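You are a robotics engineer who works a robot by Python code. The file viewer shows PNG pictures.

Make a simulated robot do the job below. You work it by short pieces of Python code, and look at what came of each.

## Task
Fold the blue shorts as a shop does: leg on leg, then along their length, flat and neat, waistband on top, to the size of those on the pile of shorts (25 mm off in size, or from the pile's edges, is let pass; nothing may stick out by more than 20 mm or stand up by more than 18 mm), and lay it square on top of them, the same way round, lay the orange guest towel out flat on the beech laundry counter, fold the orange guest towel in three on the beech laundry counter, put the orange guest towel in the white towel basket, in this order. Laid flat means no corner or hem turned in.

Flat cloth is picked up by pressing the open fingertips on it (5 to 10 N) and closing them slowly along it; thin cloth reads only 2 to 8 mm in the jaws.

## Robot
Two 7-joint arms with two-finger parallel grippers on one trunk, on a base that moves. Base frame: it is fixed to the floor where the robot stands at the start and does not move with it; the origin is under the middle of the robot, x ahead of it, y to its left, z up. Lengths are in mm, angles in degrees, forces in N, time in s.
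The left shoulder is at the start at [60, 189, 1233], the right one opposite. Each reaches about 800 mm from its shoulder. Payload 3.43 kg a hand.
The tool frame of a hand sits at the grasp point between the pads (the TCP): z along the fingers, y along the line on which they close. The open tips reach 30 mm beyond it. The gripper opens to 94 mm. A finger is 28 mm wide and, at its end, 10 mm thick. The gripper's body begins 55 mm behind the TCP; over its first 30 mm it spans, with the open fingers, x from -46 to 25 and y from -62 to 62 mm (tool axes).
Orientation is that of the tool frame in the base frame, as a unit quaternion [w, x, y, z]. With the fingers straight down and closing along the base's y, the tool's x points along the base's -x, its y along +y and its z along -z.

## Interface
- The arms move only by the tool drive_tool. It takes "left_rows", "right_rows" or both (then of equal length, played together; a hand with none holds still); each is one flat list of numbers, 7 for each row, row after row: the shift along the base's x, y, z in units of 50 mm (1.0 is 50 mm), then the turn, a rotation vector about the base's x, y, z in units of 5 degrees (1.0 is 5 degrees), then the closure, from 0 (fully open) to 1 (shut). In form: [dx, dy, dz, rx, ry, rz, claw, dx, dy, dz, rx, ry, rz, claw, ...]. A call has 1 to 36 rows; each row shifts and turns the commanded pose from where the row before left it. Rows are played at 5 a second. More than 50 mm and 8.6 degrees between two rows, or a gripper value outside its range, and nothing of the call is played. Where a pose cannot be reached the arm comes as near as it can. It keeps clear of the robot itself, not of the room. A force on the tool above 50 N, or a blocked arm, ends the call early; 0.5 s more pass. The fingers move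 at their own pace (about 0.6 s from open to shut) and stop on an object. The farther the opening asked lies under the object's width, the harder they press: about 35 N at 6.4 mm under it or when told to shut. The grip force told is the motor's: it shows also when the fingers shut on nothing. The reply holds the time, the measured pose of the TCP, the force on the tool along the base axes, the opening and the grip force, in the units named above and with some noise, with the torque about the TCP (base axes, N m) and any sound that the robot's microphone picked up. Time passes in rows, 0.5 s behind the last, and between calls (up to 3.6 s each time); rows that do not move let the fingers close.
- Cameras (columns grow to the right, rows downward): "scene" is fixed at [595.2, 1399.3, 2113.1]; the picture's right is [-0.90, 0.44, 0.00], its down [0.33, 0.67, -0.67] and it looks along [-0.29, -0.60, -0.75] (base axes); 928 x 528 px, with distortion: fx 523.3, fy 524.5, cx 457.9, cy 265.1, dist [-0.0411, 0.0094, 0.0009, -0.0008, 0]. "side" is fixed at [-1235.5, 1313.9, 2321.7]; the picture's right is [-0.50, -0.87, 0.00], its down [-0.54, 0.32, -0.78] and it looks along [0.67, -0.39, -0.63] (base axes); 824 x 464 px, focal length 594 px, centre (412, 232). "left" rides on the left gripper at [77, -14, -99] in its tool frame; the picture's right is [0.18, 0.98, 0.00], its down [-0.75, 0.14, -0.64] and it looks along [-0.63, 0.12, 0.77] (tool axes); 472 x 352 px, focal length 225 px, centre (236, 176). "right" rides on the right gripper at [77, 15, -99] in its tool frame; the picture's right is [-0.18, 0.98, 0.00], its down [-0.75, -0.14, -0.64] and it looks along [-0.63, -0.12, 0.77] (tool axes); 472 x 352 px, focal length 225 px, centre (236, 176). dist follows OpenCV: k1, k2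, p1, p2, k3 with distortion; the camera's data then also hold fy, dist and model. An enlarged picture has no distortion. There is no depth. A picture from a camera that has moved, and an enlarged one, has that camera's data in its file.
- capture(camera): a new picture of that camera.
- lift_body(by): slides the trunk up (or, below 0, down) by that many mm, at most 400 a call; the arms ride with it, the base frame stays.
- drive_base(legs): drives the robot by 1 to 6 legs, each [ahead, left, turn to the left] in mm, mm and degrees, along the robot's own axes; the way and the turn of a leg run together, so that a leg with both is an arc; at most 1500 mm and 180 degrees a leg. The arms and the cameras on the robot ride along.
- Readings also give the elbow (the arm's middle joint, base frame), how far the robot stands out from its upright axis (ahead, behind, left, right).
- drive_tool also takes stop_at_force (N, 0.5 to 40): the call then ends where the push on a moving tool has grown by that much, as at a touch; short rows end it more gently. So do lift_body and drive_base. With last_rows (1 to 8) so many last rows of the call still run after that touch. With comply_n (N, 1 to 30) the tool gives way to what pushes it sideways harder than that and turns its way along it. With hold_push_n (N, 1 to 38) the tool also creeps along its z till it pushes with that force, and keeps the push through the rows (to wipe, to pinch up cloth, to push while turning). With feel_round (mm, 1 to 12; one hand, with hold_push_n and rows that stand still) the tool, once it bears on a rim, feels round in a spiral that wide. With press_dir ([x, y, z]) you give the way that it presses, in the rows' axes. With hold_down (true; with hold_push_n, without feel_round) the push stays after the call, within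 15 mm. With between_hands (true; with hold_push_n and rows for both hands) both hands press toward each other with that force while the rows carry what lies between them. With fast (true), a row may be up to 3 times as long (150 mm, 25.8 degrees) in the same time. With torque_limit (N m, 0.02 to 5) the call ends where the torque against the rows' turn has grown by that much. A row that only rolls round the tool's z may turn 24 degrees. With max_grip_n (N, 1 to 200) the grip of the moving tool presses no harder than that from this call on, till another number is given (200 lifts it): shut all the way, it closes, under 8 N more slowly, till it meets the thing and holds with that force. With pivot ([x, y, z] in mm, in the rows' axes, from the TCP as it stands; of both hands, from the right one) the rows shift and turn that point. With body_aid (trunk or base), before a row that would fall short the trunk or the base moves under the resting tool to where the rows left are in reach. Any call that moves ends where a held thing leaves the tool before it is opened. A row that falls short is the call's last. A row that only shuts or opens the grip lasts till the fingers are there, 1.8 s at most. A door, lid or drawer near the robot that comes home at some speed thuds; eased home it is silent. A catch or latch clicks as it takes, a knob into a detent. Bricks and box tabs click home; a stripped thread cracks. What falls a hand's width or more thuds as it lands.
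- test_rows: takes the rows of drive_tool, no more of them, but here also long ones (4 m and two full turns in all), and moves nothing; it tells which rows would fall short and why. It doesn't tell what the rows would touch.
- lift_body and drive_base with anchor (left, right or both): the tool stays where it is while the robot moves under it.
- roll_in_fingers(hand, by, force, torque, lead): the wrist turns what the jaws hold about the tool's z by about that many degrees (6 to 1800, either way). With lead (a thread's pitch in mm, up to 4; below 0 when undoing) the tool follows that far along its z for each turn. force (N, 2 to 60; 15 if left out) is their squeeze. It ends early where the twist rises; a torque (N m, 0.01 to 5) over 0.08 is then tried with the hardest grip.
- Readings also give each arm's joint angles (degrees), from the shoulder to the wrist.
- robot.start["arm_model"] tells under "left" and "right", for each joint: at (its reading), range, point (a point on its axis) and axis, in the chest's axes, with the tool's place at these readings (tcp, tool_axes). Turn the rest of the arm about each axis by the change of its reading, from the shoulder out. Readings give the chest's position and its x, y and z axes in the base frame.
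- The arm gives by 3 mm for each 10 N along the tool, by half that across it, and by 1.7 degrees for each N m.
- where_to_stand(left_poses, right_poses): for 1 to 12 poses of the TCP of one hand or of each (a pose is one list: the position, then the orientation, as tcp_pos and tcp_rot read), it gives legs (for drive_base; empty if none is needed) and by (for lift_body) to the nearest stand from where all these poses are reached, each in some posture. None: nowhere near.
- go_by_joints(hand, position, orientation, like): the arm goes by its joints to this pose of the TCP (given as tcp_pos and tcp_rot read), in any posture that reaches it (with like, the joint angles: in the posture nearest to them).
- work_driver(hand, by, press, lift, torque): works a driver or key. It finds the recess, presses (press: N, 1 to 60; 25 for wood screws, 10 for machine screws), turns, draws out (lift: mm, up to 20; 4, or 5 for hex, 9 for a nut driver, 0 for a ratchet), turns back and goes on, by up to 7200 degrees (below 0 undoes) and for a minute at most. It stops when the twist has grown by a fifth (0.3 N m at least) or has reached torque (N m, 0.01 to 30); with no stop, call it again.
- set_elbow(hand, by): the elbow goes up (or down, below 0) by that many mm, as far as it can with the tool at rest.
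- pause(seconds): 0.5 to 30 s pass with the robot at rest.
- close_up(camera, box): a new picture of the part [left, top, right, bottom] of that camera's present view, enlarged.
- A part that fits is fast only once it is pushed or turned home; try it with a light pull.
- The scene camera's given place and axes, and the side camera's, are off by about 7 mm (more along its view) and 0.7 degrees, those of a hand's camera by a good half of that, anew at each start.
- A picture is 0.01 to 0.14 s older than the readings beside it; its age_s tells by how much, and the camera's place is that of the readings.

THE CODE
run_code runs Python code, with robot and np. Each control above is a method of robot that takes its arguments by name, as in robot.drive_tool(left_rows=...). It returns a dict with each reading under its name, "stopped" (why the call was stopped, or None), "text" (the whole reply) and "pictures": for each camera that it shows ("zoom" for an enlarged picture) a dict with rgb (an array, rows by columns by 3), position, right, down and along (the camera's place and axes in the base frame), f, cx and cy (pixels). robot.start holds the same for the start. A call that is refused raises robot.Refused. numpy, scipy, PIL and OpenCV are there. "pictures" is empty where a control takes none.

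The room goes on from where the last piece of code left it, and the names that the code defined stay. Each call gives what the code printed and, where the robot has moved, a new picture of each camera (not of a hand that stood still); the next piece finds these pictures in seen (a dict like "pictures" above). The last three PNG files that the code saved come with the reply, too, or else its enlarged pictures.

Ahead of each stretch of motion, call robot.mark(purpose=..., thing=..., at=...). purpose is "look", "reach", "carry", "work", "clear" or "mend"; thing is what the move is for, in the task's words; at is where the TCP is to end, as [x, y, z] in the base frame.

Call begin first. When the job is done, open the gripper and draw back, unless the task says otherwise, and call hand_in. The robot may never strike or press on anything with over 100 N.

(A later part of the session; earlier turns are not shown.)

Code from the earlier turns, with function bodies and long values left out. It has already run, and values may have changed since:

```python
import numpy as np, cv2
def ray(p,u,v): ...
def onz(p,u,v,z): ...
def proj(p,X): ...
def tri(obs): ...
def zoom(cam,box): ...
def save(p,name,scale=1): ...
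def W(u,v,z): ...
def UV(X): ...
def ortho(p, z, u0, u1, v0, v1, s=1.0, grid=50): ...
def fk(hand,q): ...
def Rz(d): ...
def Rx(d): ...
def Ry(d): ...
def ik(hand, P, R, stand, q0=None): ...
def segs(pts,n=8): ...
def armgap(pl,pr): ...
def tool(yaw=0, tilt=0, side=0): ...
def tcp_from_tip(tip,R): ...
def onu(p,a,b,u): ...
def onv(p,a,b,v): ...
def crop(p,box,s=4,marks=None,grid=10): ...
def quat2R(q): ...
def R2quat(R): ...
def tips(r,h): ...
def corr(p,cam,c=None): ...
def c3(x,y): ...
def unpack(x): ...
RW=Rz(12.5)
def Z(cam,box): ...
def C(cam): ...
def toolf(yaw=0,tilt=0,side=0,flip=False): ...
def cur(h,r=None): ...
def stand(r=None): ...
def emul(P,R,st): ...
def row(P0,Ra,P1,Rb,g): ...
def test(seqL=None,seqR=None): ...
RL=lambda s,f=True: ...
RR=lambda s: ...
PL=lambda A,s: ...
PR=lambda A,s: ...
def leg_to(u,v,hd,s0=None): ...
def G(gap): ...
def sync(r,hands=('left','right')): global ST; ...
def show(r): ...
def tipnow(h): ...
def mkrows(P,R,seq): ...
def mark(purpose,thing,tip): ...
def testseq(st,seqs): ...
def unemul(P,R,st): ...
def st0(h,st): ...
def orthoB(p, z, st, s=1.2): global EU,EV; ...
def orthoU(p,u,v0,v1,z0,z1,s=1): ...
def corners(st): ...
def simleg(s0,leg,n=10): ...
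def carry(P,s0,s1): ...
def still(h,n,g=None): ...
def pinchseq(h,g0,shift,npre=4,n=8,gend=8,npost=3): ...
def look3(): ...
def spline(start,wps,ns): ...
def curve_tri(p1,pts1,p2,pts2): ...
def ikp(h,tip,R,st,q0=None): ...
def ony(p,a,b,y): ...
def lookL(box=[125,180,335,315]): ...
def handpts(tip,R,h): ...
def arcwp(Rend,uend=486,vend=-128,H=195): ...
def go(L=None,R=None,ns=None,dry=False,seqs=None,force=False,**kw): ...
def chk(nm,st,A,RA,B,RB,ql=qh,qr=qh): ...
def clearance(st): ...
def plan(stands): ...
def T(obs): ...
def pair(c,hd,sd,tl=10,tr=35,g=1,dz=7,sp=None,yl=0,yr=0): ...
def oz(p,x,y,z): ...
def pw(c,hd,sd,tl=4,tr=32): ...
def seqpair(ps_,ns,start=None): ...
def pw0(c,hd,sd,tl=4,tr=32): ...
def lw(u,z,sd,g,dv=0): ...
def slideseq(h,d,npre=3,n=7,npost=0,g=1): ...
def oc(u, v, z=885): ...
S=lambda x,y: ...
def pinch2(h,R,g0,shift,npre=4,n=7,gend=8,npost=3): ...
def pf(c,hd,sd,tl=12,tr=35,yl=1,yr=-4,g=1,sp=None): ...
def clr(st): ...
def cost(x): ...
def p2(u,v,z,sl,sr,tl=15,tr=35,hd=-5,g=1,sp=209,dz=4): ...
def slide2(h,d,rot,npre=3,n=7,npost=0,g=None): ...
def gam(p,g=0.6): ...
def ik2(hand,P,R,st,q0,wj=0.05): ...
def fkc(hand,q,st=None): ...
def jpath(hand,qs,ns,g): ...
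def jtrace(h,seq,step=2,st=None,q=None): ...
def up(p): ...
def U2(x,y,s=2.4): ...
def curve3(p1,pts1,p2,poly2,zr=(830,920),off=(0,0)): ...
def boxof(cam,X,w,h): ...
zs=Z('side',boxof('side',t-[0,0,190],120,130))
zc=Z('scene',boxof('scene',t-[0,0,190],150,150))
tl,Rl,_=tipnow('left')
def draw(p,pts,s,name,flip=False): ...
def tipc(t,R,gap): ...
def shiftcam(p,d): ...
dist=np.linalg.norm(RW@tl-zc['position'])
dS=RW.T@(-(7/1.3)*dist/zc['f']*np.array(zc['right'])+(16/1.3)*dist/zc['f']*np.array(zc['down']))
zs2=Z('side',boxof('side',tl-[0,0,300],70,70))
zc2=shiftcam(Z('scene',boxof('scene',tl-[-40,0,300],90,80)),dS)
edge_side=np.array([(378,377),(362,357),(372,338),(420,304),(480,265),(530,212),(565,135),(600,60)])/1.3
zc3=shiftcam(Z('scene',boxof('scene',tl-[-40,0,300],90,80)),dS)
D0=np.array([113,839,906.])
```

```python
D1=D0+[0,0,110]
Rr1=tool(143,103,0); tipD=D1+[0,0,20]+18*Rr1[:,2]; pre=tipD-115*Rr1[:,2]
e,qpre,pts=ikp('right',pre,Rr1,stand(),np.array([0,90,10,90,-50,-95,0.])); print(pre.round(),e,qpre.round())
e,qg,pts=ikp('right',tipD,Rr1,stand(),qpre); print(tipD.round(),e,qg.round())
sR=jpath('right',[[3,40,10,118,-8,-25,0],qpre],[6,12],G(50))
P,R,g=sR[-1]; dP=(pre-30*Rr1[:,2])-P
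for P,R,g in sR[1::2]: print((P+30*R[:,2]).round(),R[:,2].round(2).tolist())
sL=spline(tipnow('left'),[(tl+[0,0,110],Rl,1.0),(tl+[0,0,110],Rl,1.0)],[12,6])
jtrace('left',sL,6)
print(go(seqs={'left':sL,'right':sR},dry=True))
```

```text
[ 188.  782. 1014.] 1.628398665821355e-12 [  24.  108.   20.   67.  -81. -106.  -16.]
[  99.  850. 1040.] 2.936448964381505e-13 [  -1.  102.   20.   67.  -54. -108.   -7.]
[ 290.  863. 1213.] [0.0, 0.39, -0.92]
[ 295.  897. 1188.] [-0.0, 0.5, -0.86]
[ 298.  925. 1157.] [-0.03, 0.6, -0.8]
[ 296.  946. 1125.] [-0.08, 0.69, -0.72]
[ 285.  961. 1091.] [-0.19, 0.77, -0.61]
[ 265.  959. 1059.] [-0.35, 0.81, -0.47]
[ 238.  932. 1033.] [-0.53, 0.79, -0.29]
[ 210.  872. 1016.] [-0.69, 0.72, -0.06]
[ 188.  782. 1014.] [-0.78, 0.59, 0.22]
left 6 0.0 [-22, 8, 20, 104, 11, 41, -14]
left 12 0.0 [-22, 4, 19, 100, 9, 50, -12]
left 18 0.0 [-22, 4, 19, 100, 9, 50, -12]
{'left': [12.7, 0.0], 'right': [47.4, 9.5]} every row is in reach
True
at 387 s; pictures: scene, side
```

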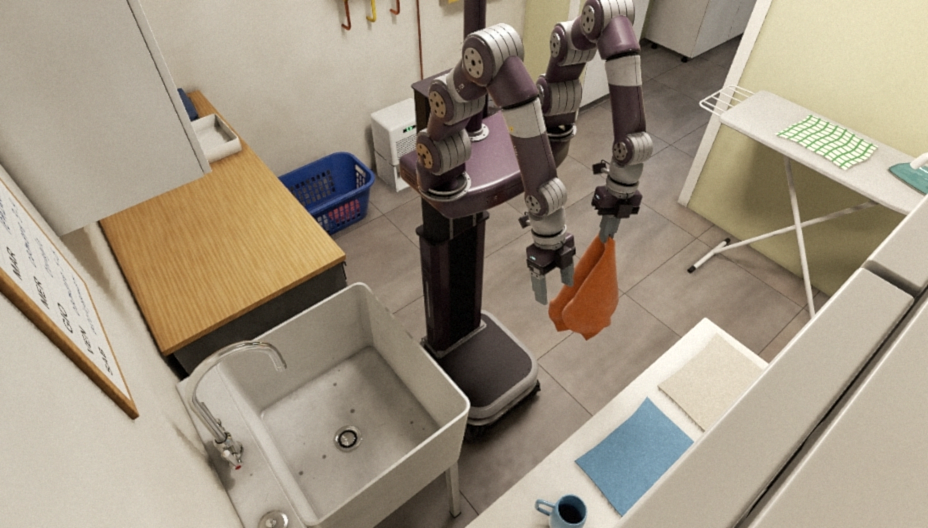

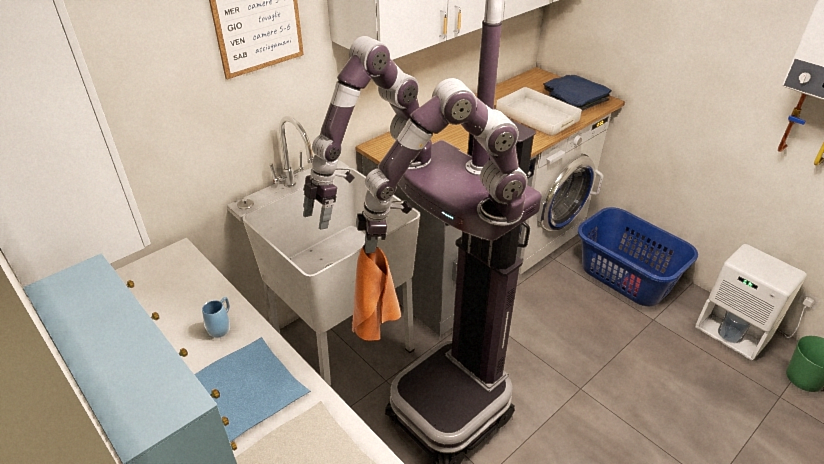

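```python
Rr1=tool(143,99,0); tipD=D1+[0,0,20]+18*Rr1[:,2]; pre=tipD-130*Rr1[:,2]
sR=spline(tipnow('right'),[((290,835,1150),tool(92,42,0),G(60)),((262,790,1045),tool(118,80,0),G(50)),(pre,Rr1,G(44))],[5,7,6])
jtrace('right',sR); print(pre)
ok=go(seqs={'left':sL,'right':sR},dry=True)
if ok:
    mark('reach','orange guest towel',tipD-30*Rr1[:,2])
    r=go(seqs={'left':sL,'right':sR})
```

```text
right 2 0.0 [1, 22, 10, 132, -4, -11, 3]
right 4 0.0 [2, 33, 13, 137, -3, -39, 0]
right 6 0.0 [6, 47, 15, 138, -10, -67, -3]
right 8 0.0 [15, 64, 17, 132, -25, -88, -13]
right 10 0.0 [24, 80, 18, 122, -43, -98, -25]
right 12 0.0 [32, 91, 17, 109, -60, -99, -32]
right 14 0.0 [34, 96, 17, 99, -71, -97, -30]
right 16 0.0 [31, 102, 16, 89, -79, -99, -25]
right 18 0.0 [29, 107, 14, 78, -85, -101, -20]
[ 201.3  772.4 1018.5]
{'left': [12.7, 0.0], 'right': [21.9, 6.5]} every row is in reach
left rows 18 max step 13 mm 0.0 deg
right rows 18 max step 22 mm 6.5 deg
t 392.2 stopped: None stand [  97.1  389.2   90.  1406.4]
  left tip [  78.4  787.4 1349.9] z [0.16, 0.07, -0.98] y [-0.86, 0.49, -0.1] gap 2.7 F [-0.3 -0.2 -0.3] q [-22.0, 7.0, 12.0, 104.0, 9.0, 50.0, -13.0]
  right tip [ 201.1  769.3 1019.2] z [-0.79, 0.59, 0.16] y [-0.6, -0.8, -0.0] gap 44.1 F [ 4.8 -3.2  0.7] q [28.0, 96.0, 38.0, 60.0, -84.0, -101.0, -15.0]
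   left joints allow a turn about the tool's z of: [160.0, -180.0] | right joints allow a turn about the tool's z of: [190.0, -170.0] | stops so far: 1
at 392 s; pictures: scene, right, left, side
```

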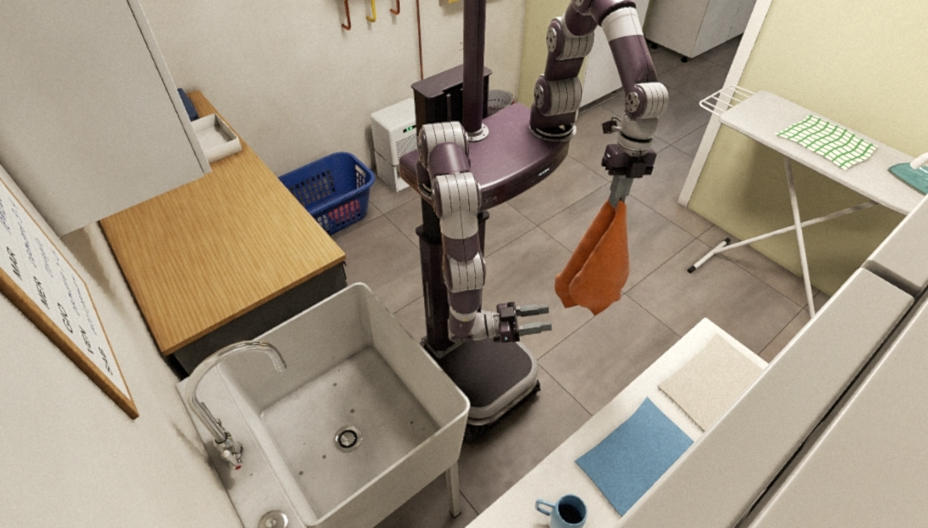

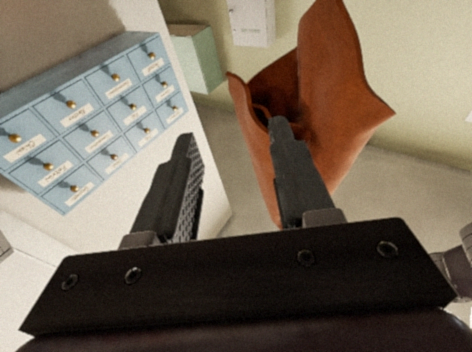

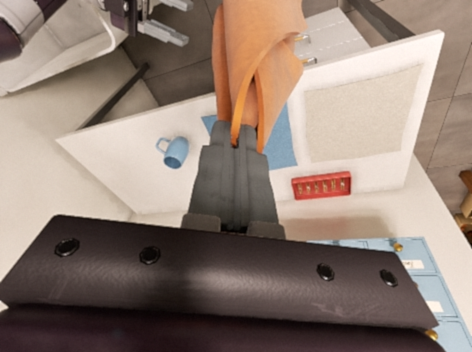

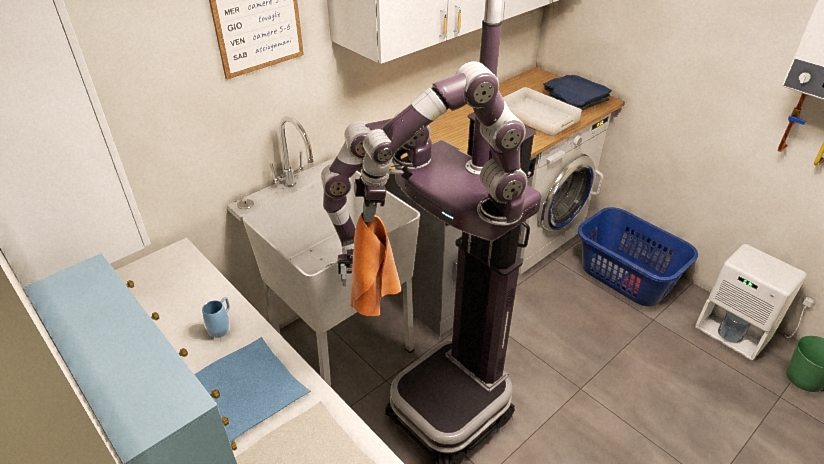

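```python
tl,Rl,_=tipnow('left'); tr,Rr,_=tipnow('right')
zr=Z('right',[200,20,410,190]); save(gam(up(zr),0.7),'r.png',2.2)
zc2=shiftcam(Z('scene',[500,240,640,345]),dS); save(gam(zc2,0.8),'c.png',1.2)
zs2=Z('side',[330,240,410,330]); save(zs2,'s.png',1.3)
```

```text
at 393 s; pictures: r.png, c.png, s.png
```

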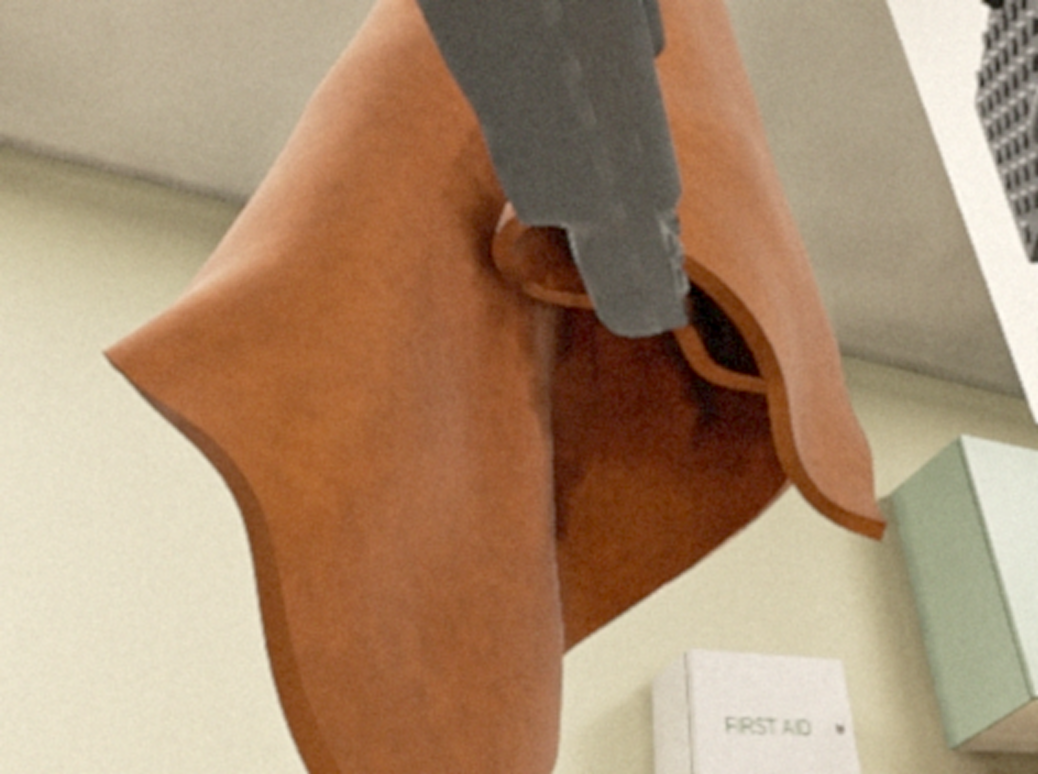

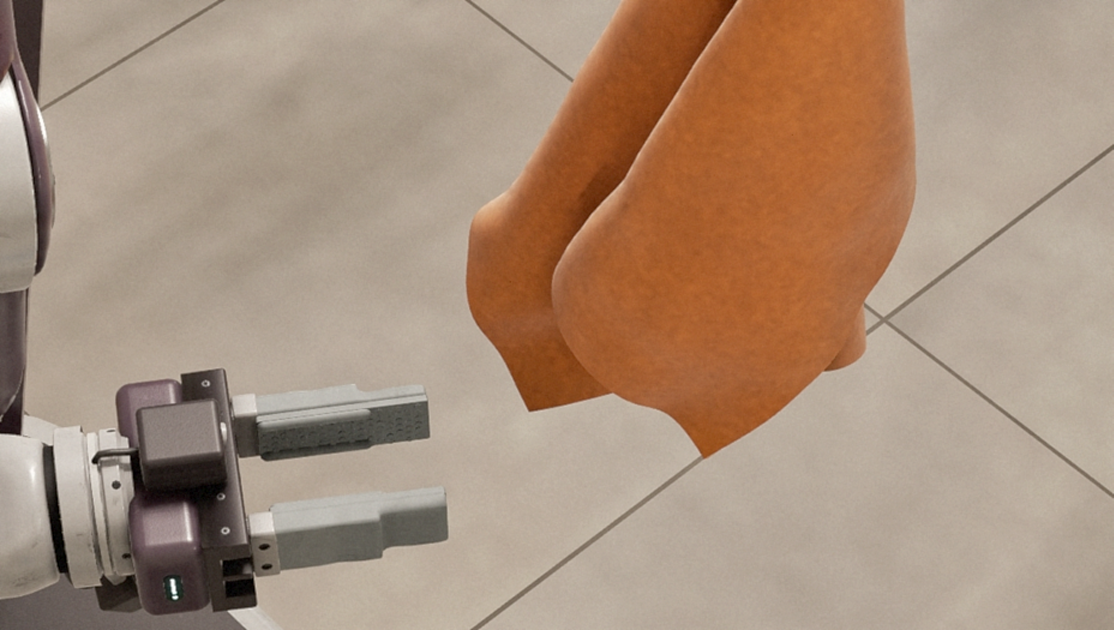

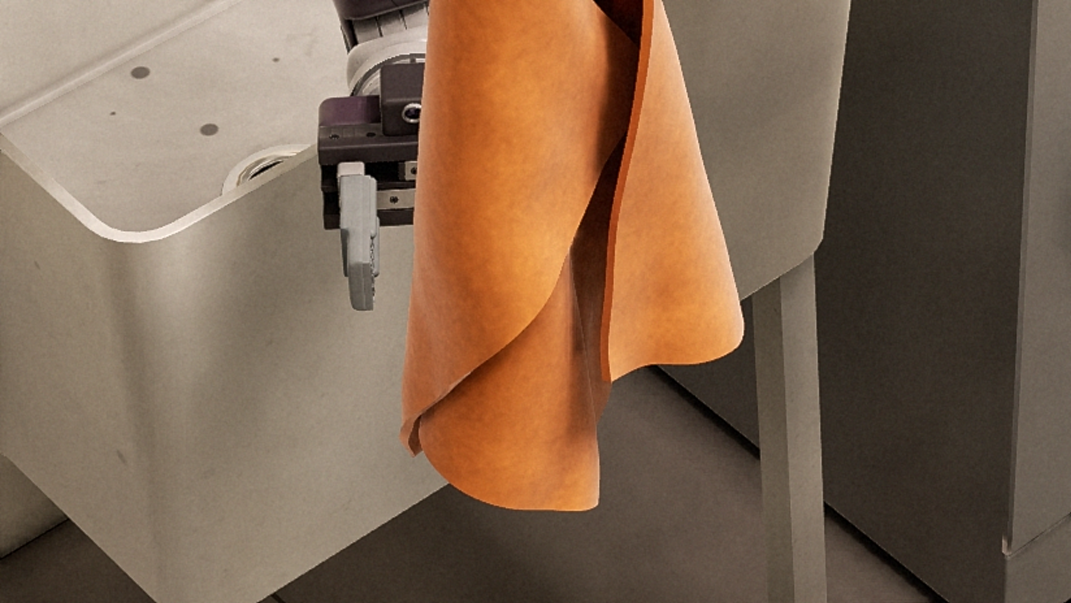

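```python
def UU(x,y,s): return (471-x/s,351-y/s)
def inhand(X,h='right'):
    t,R,_=tipnow(h); return (R.T@(np.array(X)-t)).round(1)
for nm,a_,b_ in [('D',(883,532),(704,459)),('D?',(107,353),(704,459)),('Cp',(107,353),(529,411)),('Cp?',(400,790),(529,411))]:
    X,res=T([(zr,*UU(*a_,2.2)),(zc2,b_[0]/1.2,b_[1]/1.2)]); print(nm,X,res,inhand(X))
X,res=T([(zr,*UU(883,532,2.2)),(zc2,704/1.2,459/1.2),(zs2,415/1.3,457/1.3)]); print(X,res,inhand(X))
edge_r=[UU(*x,2.2) for x in [(883,532),(850,520),(810,495),(785,455),(778,400),(768,350),(735,300),(690,262)]]
for o in curve3(zc2,[np.array(x)/1.2 for x in [(692,440),(678,420),(655,407),(625,400),(590,380),(562,335)]],zr,edge_r,zr=(980,1150)): print(o,inhand(o[1]))
edge_side=np.array([(415,457),(402,435),(420,412),(470,375),(520,335),(560,275)])/1.3
for o in curve3(zc2,[np.array(x)/1.2 for x in [(720,450),(750,432),(790,402),(825,370)]],zs2,edge_side,zr=(980,1150)): print(o,inhand(o[1]))
```

```text
D [ 113.9  840.8 1022.5] [2.9, 2.9] [ 14.6  -4.6 111.8]
D? [ 106.8  759.9 1011.7] [76.0, 76.0] [18.3 64.3 67.6]
Cp [140.  725.5 999.9] [40.9, 40.9] [22.5 71.8 19.2]
Cp? [116.9 747.1 970.9] [8.9, 8.9] [56.1 68.5 45.6]
[ 112.1  841.5 1020.8] [4.3, 2.4, 3.1] [ 16.6  -4.1 113.3]
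(np.float64(0.6666540091874321), array([ 113.,  834., 1024.])) [ 12.5   1.4 108.7]
(np.float64(0.23723184782998022), array([ 113.,  825., 1028.])) [  7.7   8.5 104. ]
(np.float64(0.015833939097636363), array([ 117.,  815., 1030.])) [ 4.3 14.1 95.2]
(np.float64(0.25367383828819995), array([ 126.,  805., 1033.])) [-0.8 16.7 82.6]
(np.float64(0.2159666371607229), array([ 139.,  793., 1046.])) [-16.4  18.4  67.3]
(np.float64(4.310256837555312), array([ 140.,  776., 1060.])) [-32.   31.4  58.6]
(np.float64(0.026024085928252866), array([ 109.,  845., 1024.])) [ 14.1  -5.  118.4]
(np.float64(0.08395702550520481), array([ 101.,  852., 1038.])) [  1.9  -5.8 131.1]
(np.float64(0.5359911949175318), array([  92.,  860., 1060.])) [-17.9  -6.8 146.4]
(np.float64(0.27445097051269934), array([  81.,  865., 1077.])) [-32.8  -4.2 160.7]
at 393 s; pictures: none, as the robot has not moved
```

```python
tD=tr+129*Rr[:,2]+4*Rr[:,1]-1*Rr[:,0]
mark('reach','orange guest towel',tD-30*Rr[:,2])
r=go(None,[(tr+70*Rr[:,2]+4*Rr[:,1],Rr,G(44)),(tD,Rr,G(40)),(tD,Rr,1.0),(tD,Rr,1.0)],[4,5,4,1])
zr=Z('right',[140,20,410,220]); save(gam(up(zr),0.7),'r.png',2.2)
zc2=shiftcam(Z('scene',[520,240,660,345]),dS); save(gam(zc2,0.8),'c.png',1.2)
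```

```text
right rows 14 max step 20 mm 0.0 deg
t 396.6 stopped: None stand [  97.1  389.2   90.  1406.4]
  left tip [  77.8  787.4 1350.2] z [0.16, 0.07, -0.98] y [-0.86, 0.49, -0.1] gap 2.7 F [-0.6 -0.1 -0.3] q [-22.0, 7.0, 12.0, 104.0, 9.0, 50.0, -13.0]
  right tip [  96.   843.4 1040.5] z [-0.79, 0.59, 0.16] y [-0.6, -0.8, 0.0] gap 7.0 F [ 4.9 -3.1  1. ] q [-1.0, 93.0, 35.0, 61.0, -53.0, -104.0, -7.0]
   right joints allow a turn about the tool's z of: [180.0, -170.0] | stops so far: 1
at 398 s; pictures: scene, right, side, r.png, c.png
```

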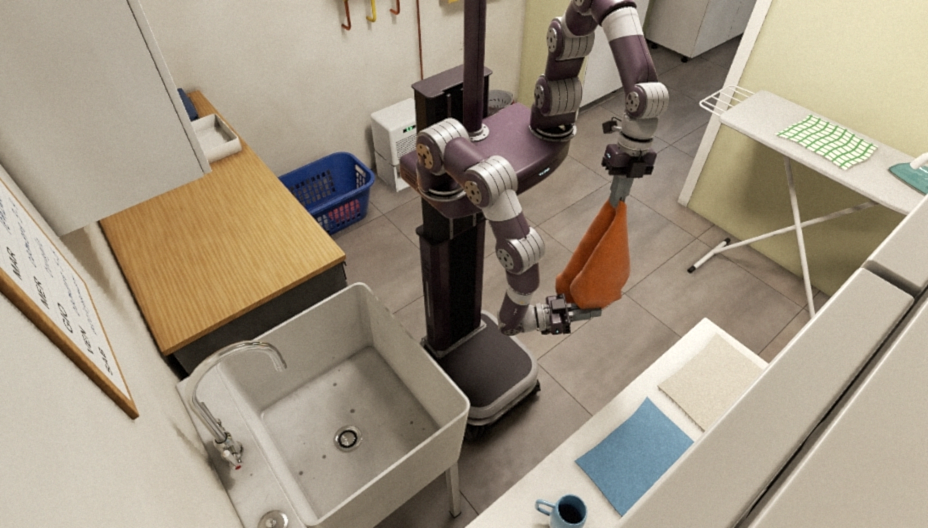

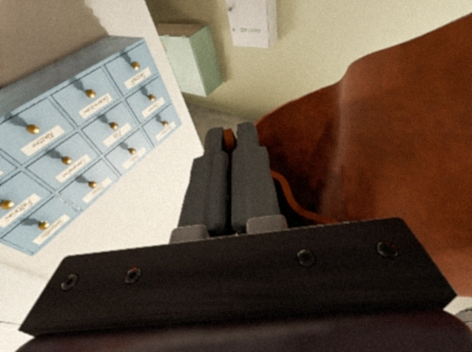

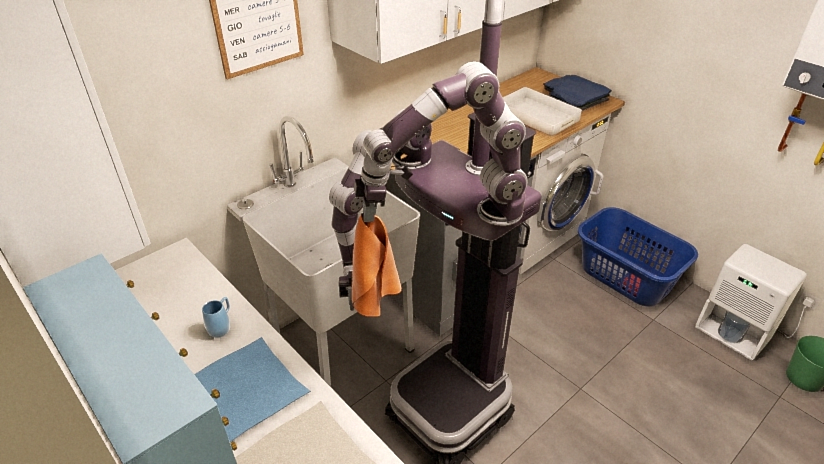

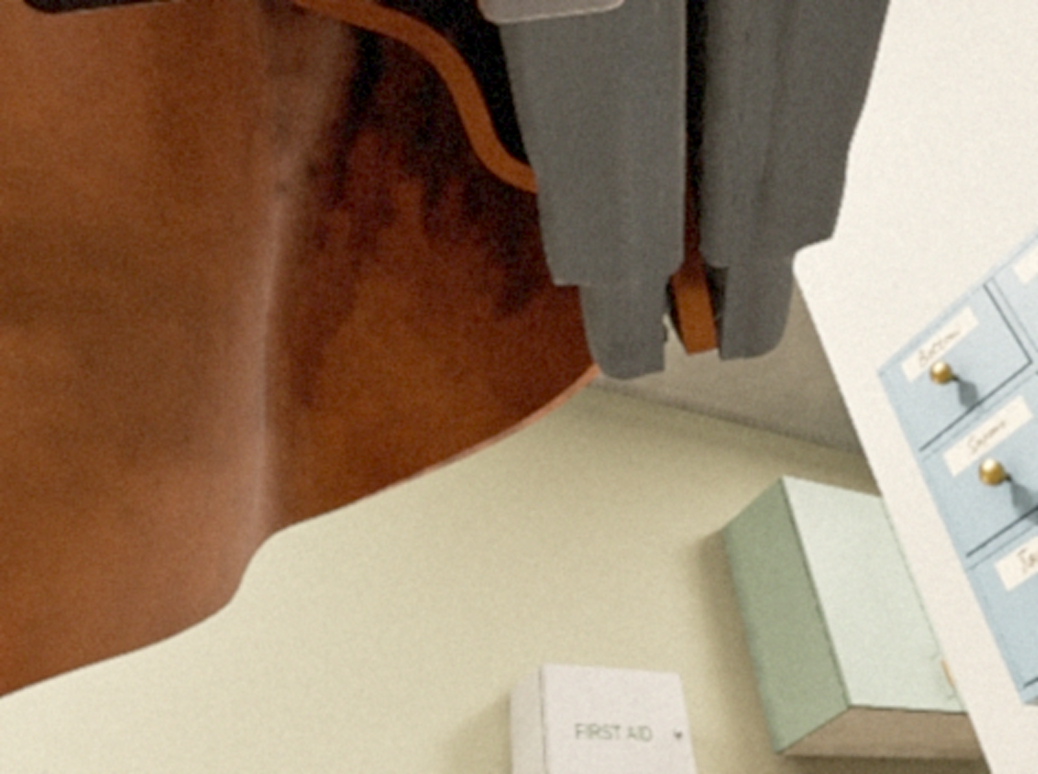

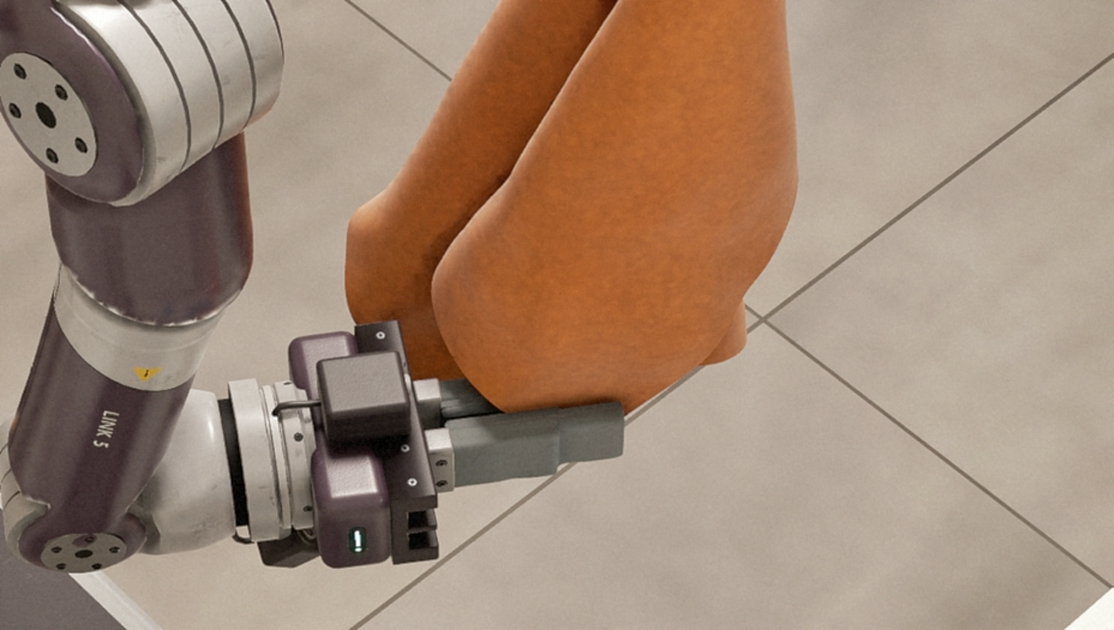

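```python
RH=tool(178,0,-24); tH=np.array([175,835,1345.])
e,qH,pts=ikp('right',tH,RH,stand(),np.array([-18,10,10,105,0,25,100.])); print(e,qH.round())
sR=spline(tipnow('right'),[((175,845,1110),tool(128,68,0),1.0),((205,850,1220),tool(112,36,0),1.0),((195,840,1305),tool(135,16,-12),1.0),(tH,RH,1.0)],[6,6,5,7])
jtrace('right',sR)
sL=spline(tipnow('left'),[((-20,795,1325),tool(50,20,-6),1.0),((-75,805,1245),tool(40,36,-4),1.0),((-50,810,1165),tool(34,50,-2),1.0),((15,812,1110),tool(28,62,0),1.0)],[6,6,5,7])
jtrace('left',sL)
print([int(np.linalg.norm((a[0]+30*a[1][:,2])-(b[0]+10*b[1][:,2]))) for a,b in zip(sL,sR)])
print(go(seqs={'left':sL,'right':sR},dry=True))
```

```text
1.8921798969951599e-13 [-21.  -7.  31. 103. -18.  32. -53.]
right 2 0.0 [2, 80, 37, 79, -51, -99, -12]
right 4 0.0 [6, 67, 38, 95, -48, -92, -14]
right 6 0.0 [6, 53, 38, 108, -41, -83, -14]
right 8 0.0 [3, 38, 37, 118, -33, -68, -7]
right 10 0.0 [-1, 22, 35, 122, -28, -46, 2]
right 12 0.0 [-6, 10, 32, 120, -29, -20, 15]
right 14 0.1 [-8, 6, 26, 118, -100, -6, 78]
right 16 9.3 [-10, 18, -4, 130, -162, -13, 131]
right 18 25.7 [-10, 20, -12, 132, -162, -18, 120]
right 20 33.0 [-11, 18, -12, 132, -162, -19, 109]
right 22 38.8 [-12, 16, -12, 133, -162, -19, 98]
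right 24 42.6 [-12, 15, -12, 134, -162, -17, 86]
left 2 0.0 [-17, 4, 13, 110, 13, 44, -24]
left 4 0.0 [-9, 2, 13, 115, 20, 40, -42]
left 6 0.0 [-1, 2, 14, 118, 29, 37, -60]
left 8 0.0 [7, 4, 15, 122, 43, 34, -85]
left 10 0.0 [14, 9, 16, 124, 60, 34, -111]
left 12 0.0 [19, 16, 18, 124, 74, 36, -135]
left 14 0.0 [21, 24, 19, 124, 88, 41, -156]
left 16 0.1 [22, 31, 25, 119, 96, 47, -170]
left 18 0.2 [22, 23, 51, 101, 95, 51, -170]
left 20 2.6 [19, 13, 75, 81, 93, 53, -165]
left 22 11.1 [15, 7, 93, 64, 94, 53, -161]
left 24 21.7 [13, 10, 93, 62, 97, 53, -163]
[309, 301, 296, 295, 295, 294, 291, 288, 286, 286, 287, 286, 284, 284, 286, 290, 293, 295, 296, 296, 296, 297, 298, 299]
{'left': [20.7, 3.0], 'right': [22.2, 6.2]} left hand would fall short: row 22, 23, 24 (row 22: joint 3, 6 at its end (1 is at the shoulder); short by 6.0 mm and 2.0 degrees; another posture of the arm reaches the last pose; with body_aid the robot looks for a place from which the rows are in reach)
right hand would fall short: row 15, 17, 18, 19, 20, 21, 22, 23 (row 15: the arm can't take that pose from this posture; short by 16.0 mm and 5.0 degrees; another posture of the arm reaches the last pose; with body_aid the robot looks for a place from which the rows are in reach)
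False
at 402 s; pictures: scene, side
```

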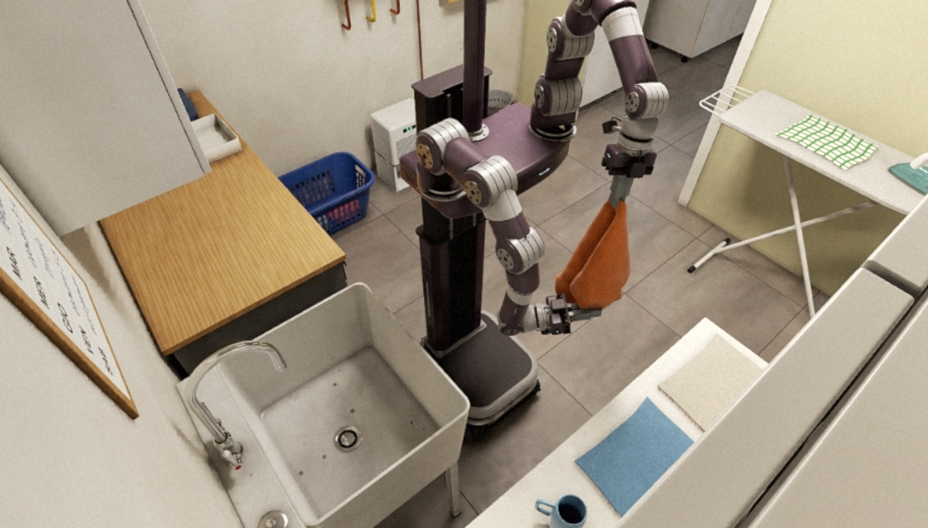

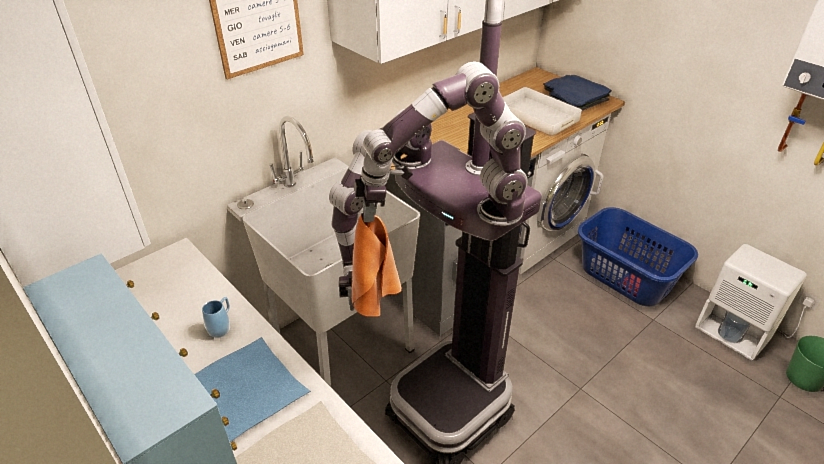

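```python
sR=jpath('right',[[5,55,38,108,-38,-80,-12],[-8,13,35,118,-4,-18,-10],[-14,0,33,111,-2,12,-25],qH],[6,7,5,6],1.0)
for P,R,g in sR[1::2]: print((P+30*R[:,2]).round(),R[:,2].round(2).tolist(),R[:,1].round(2).tolist())
sL=spline(tipnow('left'),[((-30,800,1325),tool(72,16,-3),1.0),((-85,815,1225),tool(88,32,0),1.0),((-50,825,1160),tool(84,45,0),1.0),((0,830,1118),tool(76,55,0),1.0)],[6,7,5,6])
jtrace('left',sL)
print([int(np.linalg.norm((a[0]+30*a[1][:,2])-(b[0]+10*b[1][:,2]))) for a,b in zip(sL,sR)])
print(go(seqs={'left':sL,'right':sR},dry=True))
```

```text
[ 128.  840. 1052.] [-0.72, 0.69, -0.05] [-0.69, -0.72, 0.07]
[ 152.  828. 1065.] [-0.64, 0.71, -0.28] [-0.76, -0.65, 0.09]
[ 178.  835. 1086.] [-0.55, 0.71, -0.44] [-0.8, -0.59, 0.03]
[ 208.  861. 1112.] [-0.39, 0.72, -0.58] [-0.85, -0.52, -0.07]
[ 231.  868. 1142.] [-0.21, 0.67, -0.71] [-0.9, -0.42, -0.13]
[ 231.  853. 1175.] [-0.11, 0.57, -0.81] [-0.93, -0.35, -0.12]
[ 219.  837. 1202.] [-0.09, 0.48, -0.87] [-0.92, -0.37, -0.11]
[ 206.  835. 1235.] [-0.09, 0.43, -0.9] [-0.86, -0.48, -0.15]
[ 191.  834. 1267.] [-0.09, 0.4, -0.91] [-0.77, -0.61, -0.19]
[ 179.  830. 1294.] [-0.08, 0.37, -0.92] [-0.61, -0.75, -0.25]
[ 175.  829. 1320.] [-0.04, 0.37, -0.93] [-0.36, -0.87, -0.33]
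[ 175.  835. 1345.] [0.01, 0.41, -0.91] [-0.03, -0.91, -0.41]
left 2 0.0 [-18, 4, 13, 110, 9, 44, -13]
left 4 0.0 [-12, 2, 13, 115, 10, 38, -17]
left 6 0.0 [-6, 1, 14, 119, 11, 32, -20]
left 8 0.0 [-3, 1, 15, 125, 15, 21, -23]
left 10 0.0 [-1, 4, 17, 130, 37, 7, -44]
left 12 0.3 [0, 0, 32, 125, 162, 8, -166]
left 14 5.1 [1, -16, 64, 108, 162, 11, -165]
left 16 12.3 [1, -16, 75, 103, 162, 21, -167]
left 18 19.1 [0, -16, 86, 96, 162, 30, -169]
left 20 20.8 [-2, -15, 93, 90, 162, 35, -170]
left 22 24.8 [-4, -7, 93, 86, 162, 43, -170]
left 24 27.5 [-5, -2, 93, 84, 162, 49, -170]
[311, 308, 308, 311, 315, 318, 321, 326, 329, 330, 328, 321, 313, 304, 293, 284, 277, 273, 271, 272, 276, 283, 291, 301]
{'left': [22.1, 3.3], 'right': [23.9, 10.1]} left hand would fall short: row 13, 15, 16, 17, 18, 19, 20, 21, 22, 23, 24 (row 13: joint 2 at its end (1 is at the shoulder); short by 13.0 mm and 3.0 degrees; another posture of the arm reaches the last pose; with body_aid the robot looks for a place from which the rows are in reach)
False
at 405 s; pictures: scene, side
```

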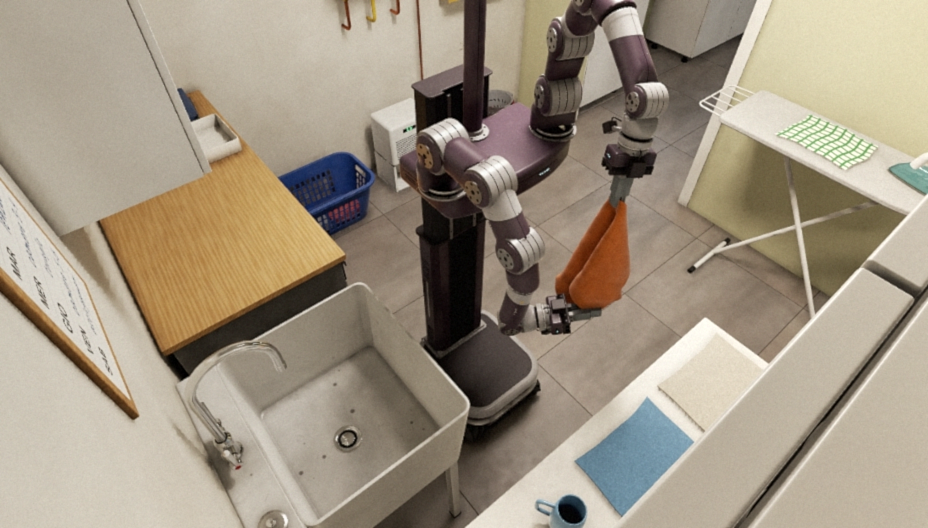

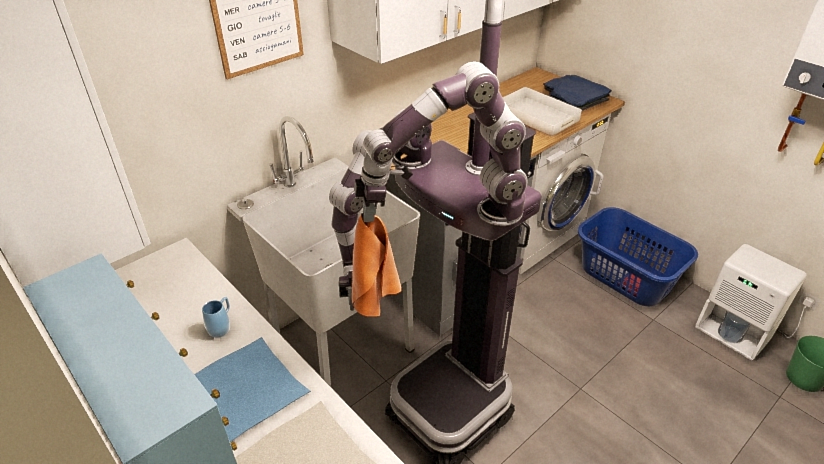

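```python
tL=np.array([15,830,1125.]); RL=tool(74,52,0)
e,qL,pts=ikp('left',tL,RL,stand(),np.array([-10,30,15,130,0,-40,0.])); print(e,qL.round())
sR=jpath('right',[[4,55,38,108,-39,-80,-12],[-10,13,35,118,-4,-18,-12],[-16,0,33,111,-2,12,-30],qH],[6,7,5,8],1.0)
sL=jpath('left',[[-11,6,14,116,5,29,-14],[-2,8,17,128,0,0,-6],[-3,17,20,131,2,-17,-4],qL],[6,7,5,8],1.0)
for P,R,g in sL[1::2]: print((P+30*R[:,2]).round(),R[:,2].round(2).tolist(),R[:,1].round(2).tolist())
print([int(np.linalg.norm((a[0]+30*a[1][:,2])-(b[0]+10*b[1][:,2]))) for a,b in zip(sL,sR)])
print(go(seqs={'left':sL,'right':sR},dry=True))
```

```text
3.820128361674887e-13 [-15.  39.  37. 123.  -0. -70.  -0.]
[  47.  799. 1335.] [0.14, 0.13, -0.98] [-0.89, 0.45, -0.07]
[  17.  808. 1319.] [0.12, 0.19, -0.98] [-0.92, 0.4, -0.03]
[  -9.  815. 1304.] [0.09, 0.25, -0.96] [-0.93, 0.36, 0.0]
[ -36.  820. 1289.] [0.06, 0.31, -0.95] [-0.96, 0.29, 0.03]
[ -61.  823. 1274.] [0.03, 0.37, -0.93] [-0.98, 0.21, 0.05]
[ -76.  826. 1263.] [0.02, 0.43, -0.9] [-0.99, 0.15, 0.05]
[ -78.  829. 1252.] [0.02, 0.47, -0.88] [-0.99, 0.12, 0.04]
[ -77.  823. 1227.] [0.02, 0.47, -0.88] [-1.0, 0.09, 0.03]
[ -74.  821. 1202.] [0.02, 0.49, -0.87] [-1.0, 0.08, 0.03]
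[ -66.  827. 1180.] [0.03, 0.54, -0.84] [-1.0, 0.09, 0.03]
[ -47.  833. 1159.] [0.06, 0.61, -0.79] [-0.99, 0.13, 0.02]
[ -20.  836. 1139.] [0.12, 0.68, -0.72] [-0.98, 0.19, 0.02]
[  15.  830. 1125.] [0.22, 0.76, -0.62] [-0.96, 0.28, -0.0]
[306, 296, 289, 284, 281, 281, 284, 292, 301, 308, 309, 304, 296, 287, 277, 270, 268, 267, 268, 269, 272, 275, 279, 282, 285, 286]
{'left': [19.1, 5.0], 'right': [23.5, 7.2]} every row is in reach
True
at 405 s; pictures: scene, side
```

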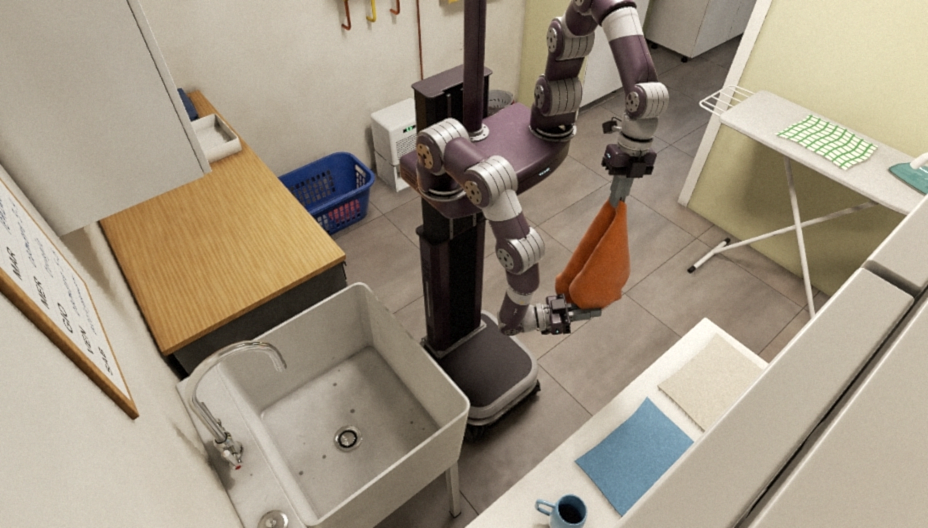

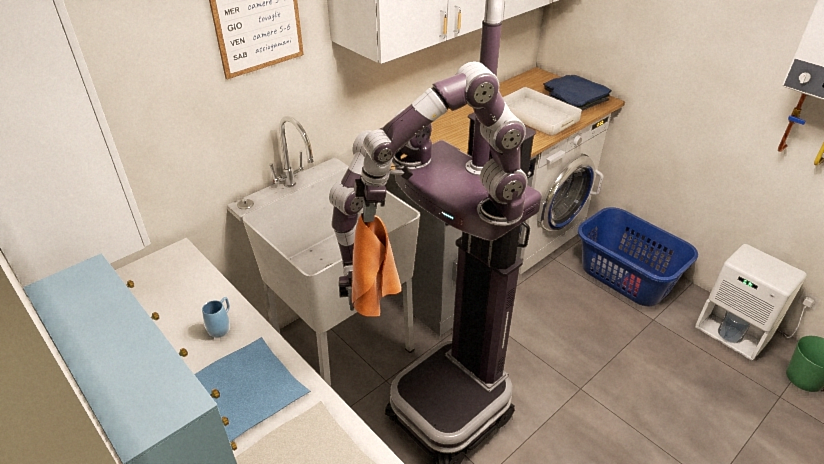

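```python
mark('carry','orange guest towel',tH-30*RH[:,2])
r=go(seqs={'left':sL,'right':sR})
t=np.array([100,830,1150.])
zs=Z('side',boxof('side',t,150,160)); save(zs,'s.png',1.5)
zc=shiftcam(Z('scene',boxof('scene',t,190,190)),dS); save(gam(zc,0.8),'c.png',1.3)
```

```text
left rows 26 max step 19 mm 5.0 deg
right rows 26 max step 24 mm 7.2 deg
t 411.8 stopped: None stand [  97.1  389.2   90.  1410. ]
  left tip [  15.5  829.4 1124.6] z [0.22, 0.76, -0.62] y [-0.96, 0.27, -0.0] gap 2.7 F [-1.  -0.2 -1. ] q [-15.0, 23.0, 59.0, 107.0, -1.0, -62.0, 0.0]
  right tip [ 176.2  833.6 1345.1] z [0.02, 0.4, -0.91] y [-0.03, -0.91, -0.4] gap 7.0 F [ 1.4 -0.8 -2. ] q [-21.0, 8.0, 4.0, 120.0, -20.0, 28.0, -50.0]
   left joints allow a turn about the tool's z of: [170.0, -170.0] | right joints allow a turn about the tool's z of: [220.0, -120.0] | stops so far: 1
at 413 s; pictures: scene, right, left, side, s.png, c.png
```

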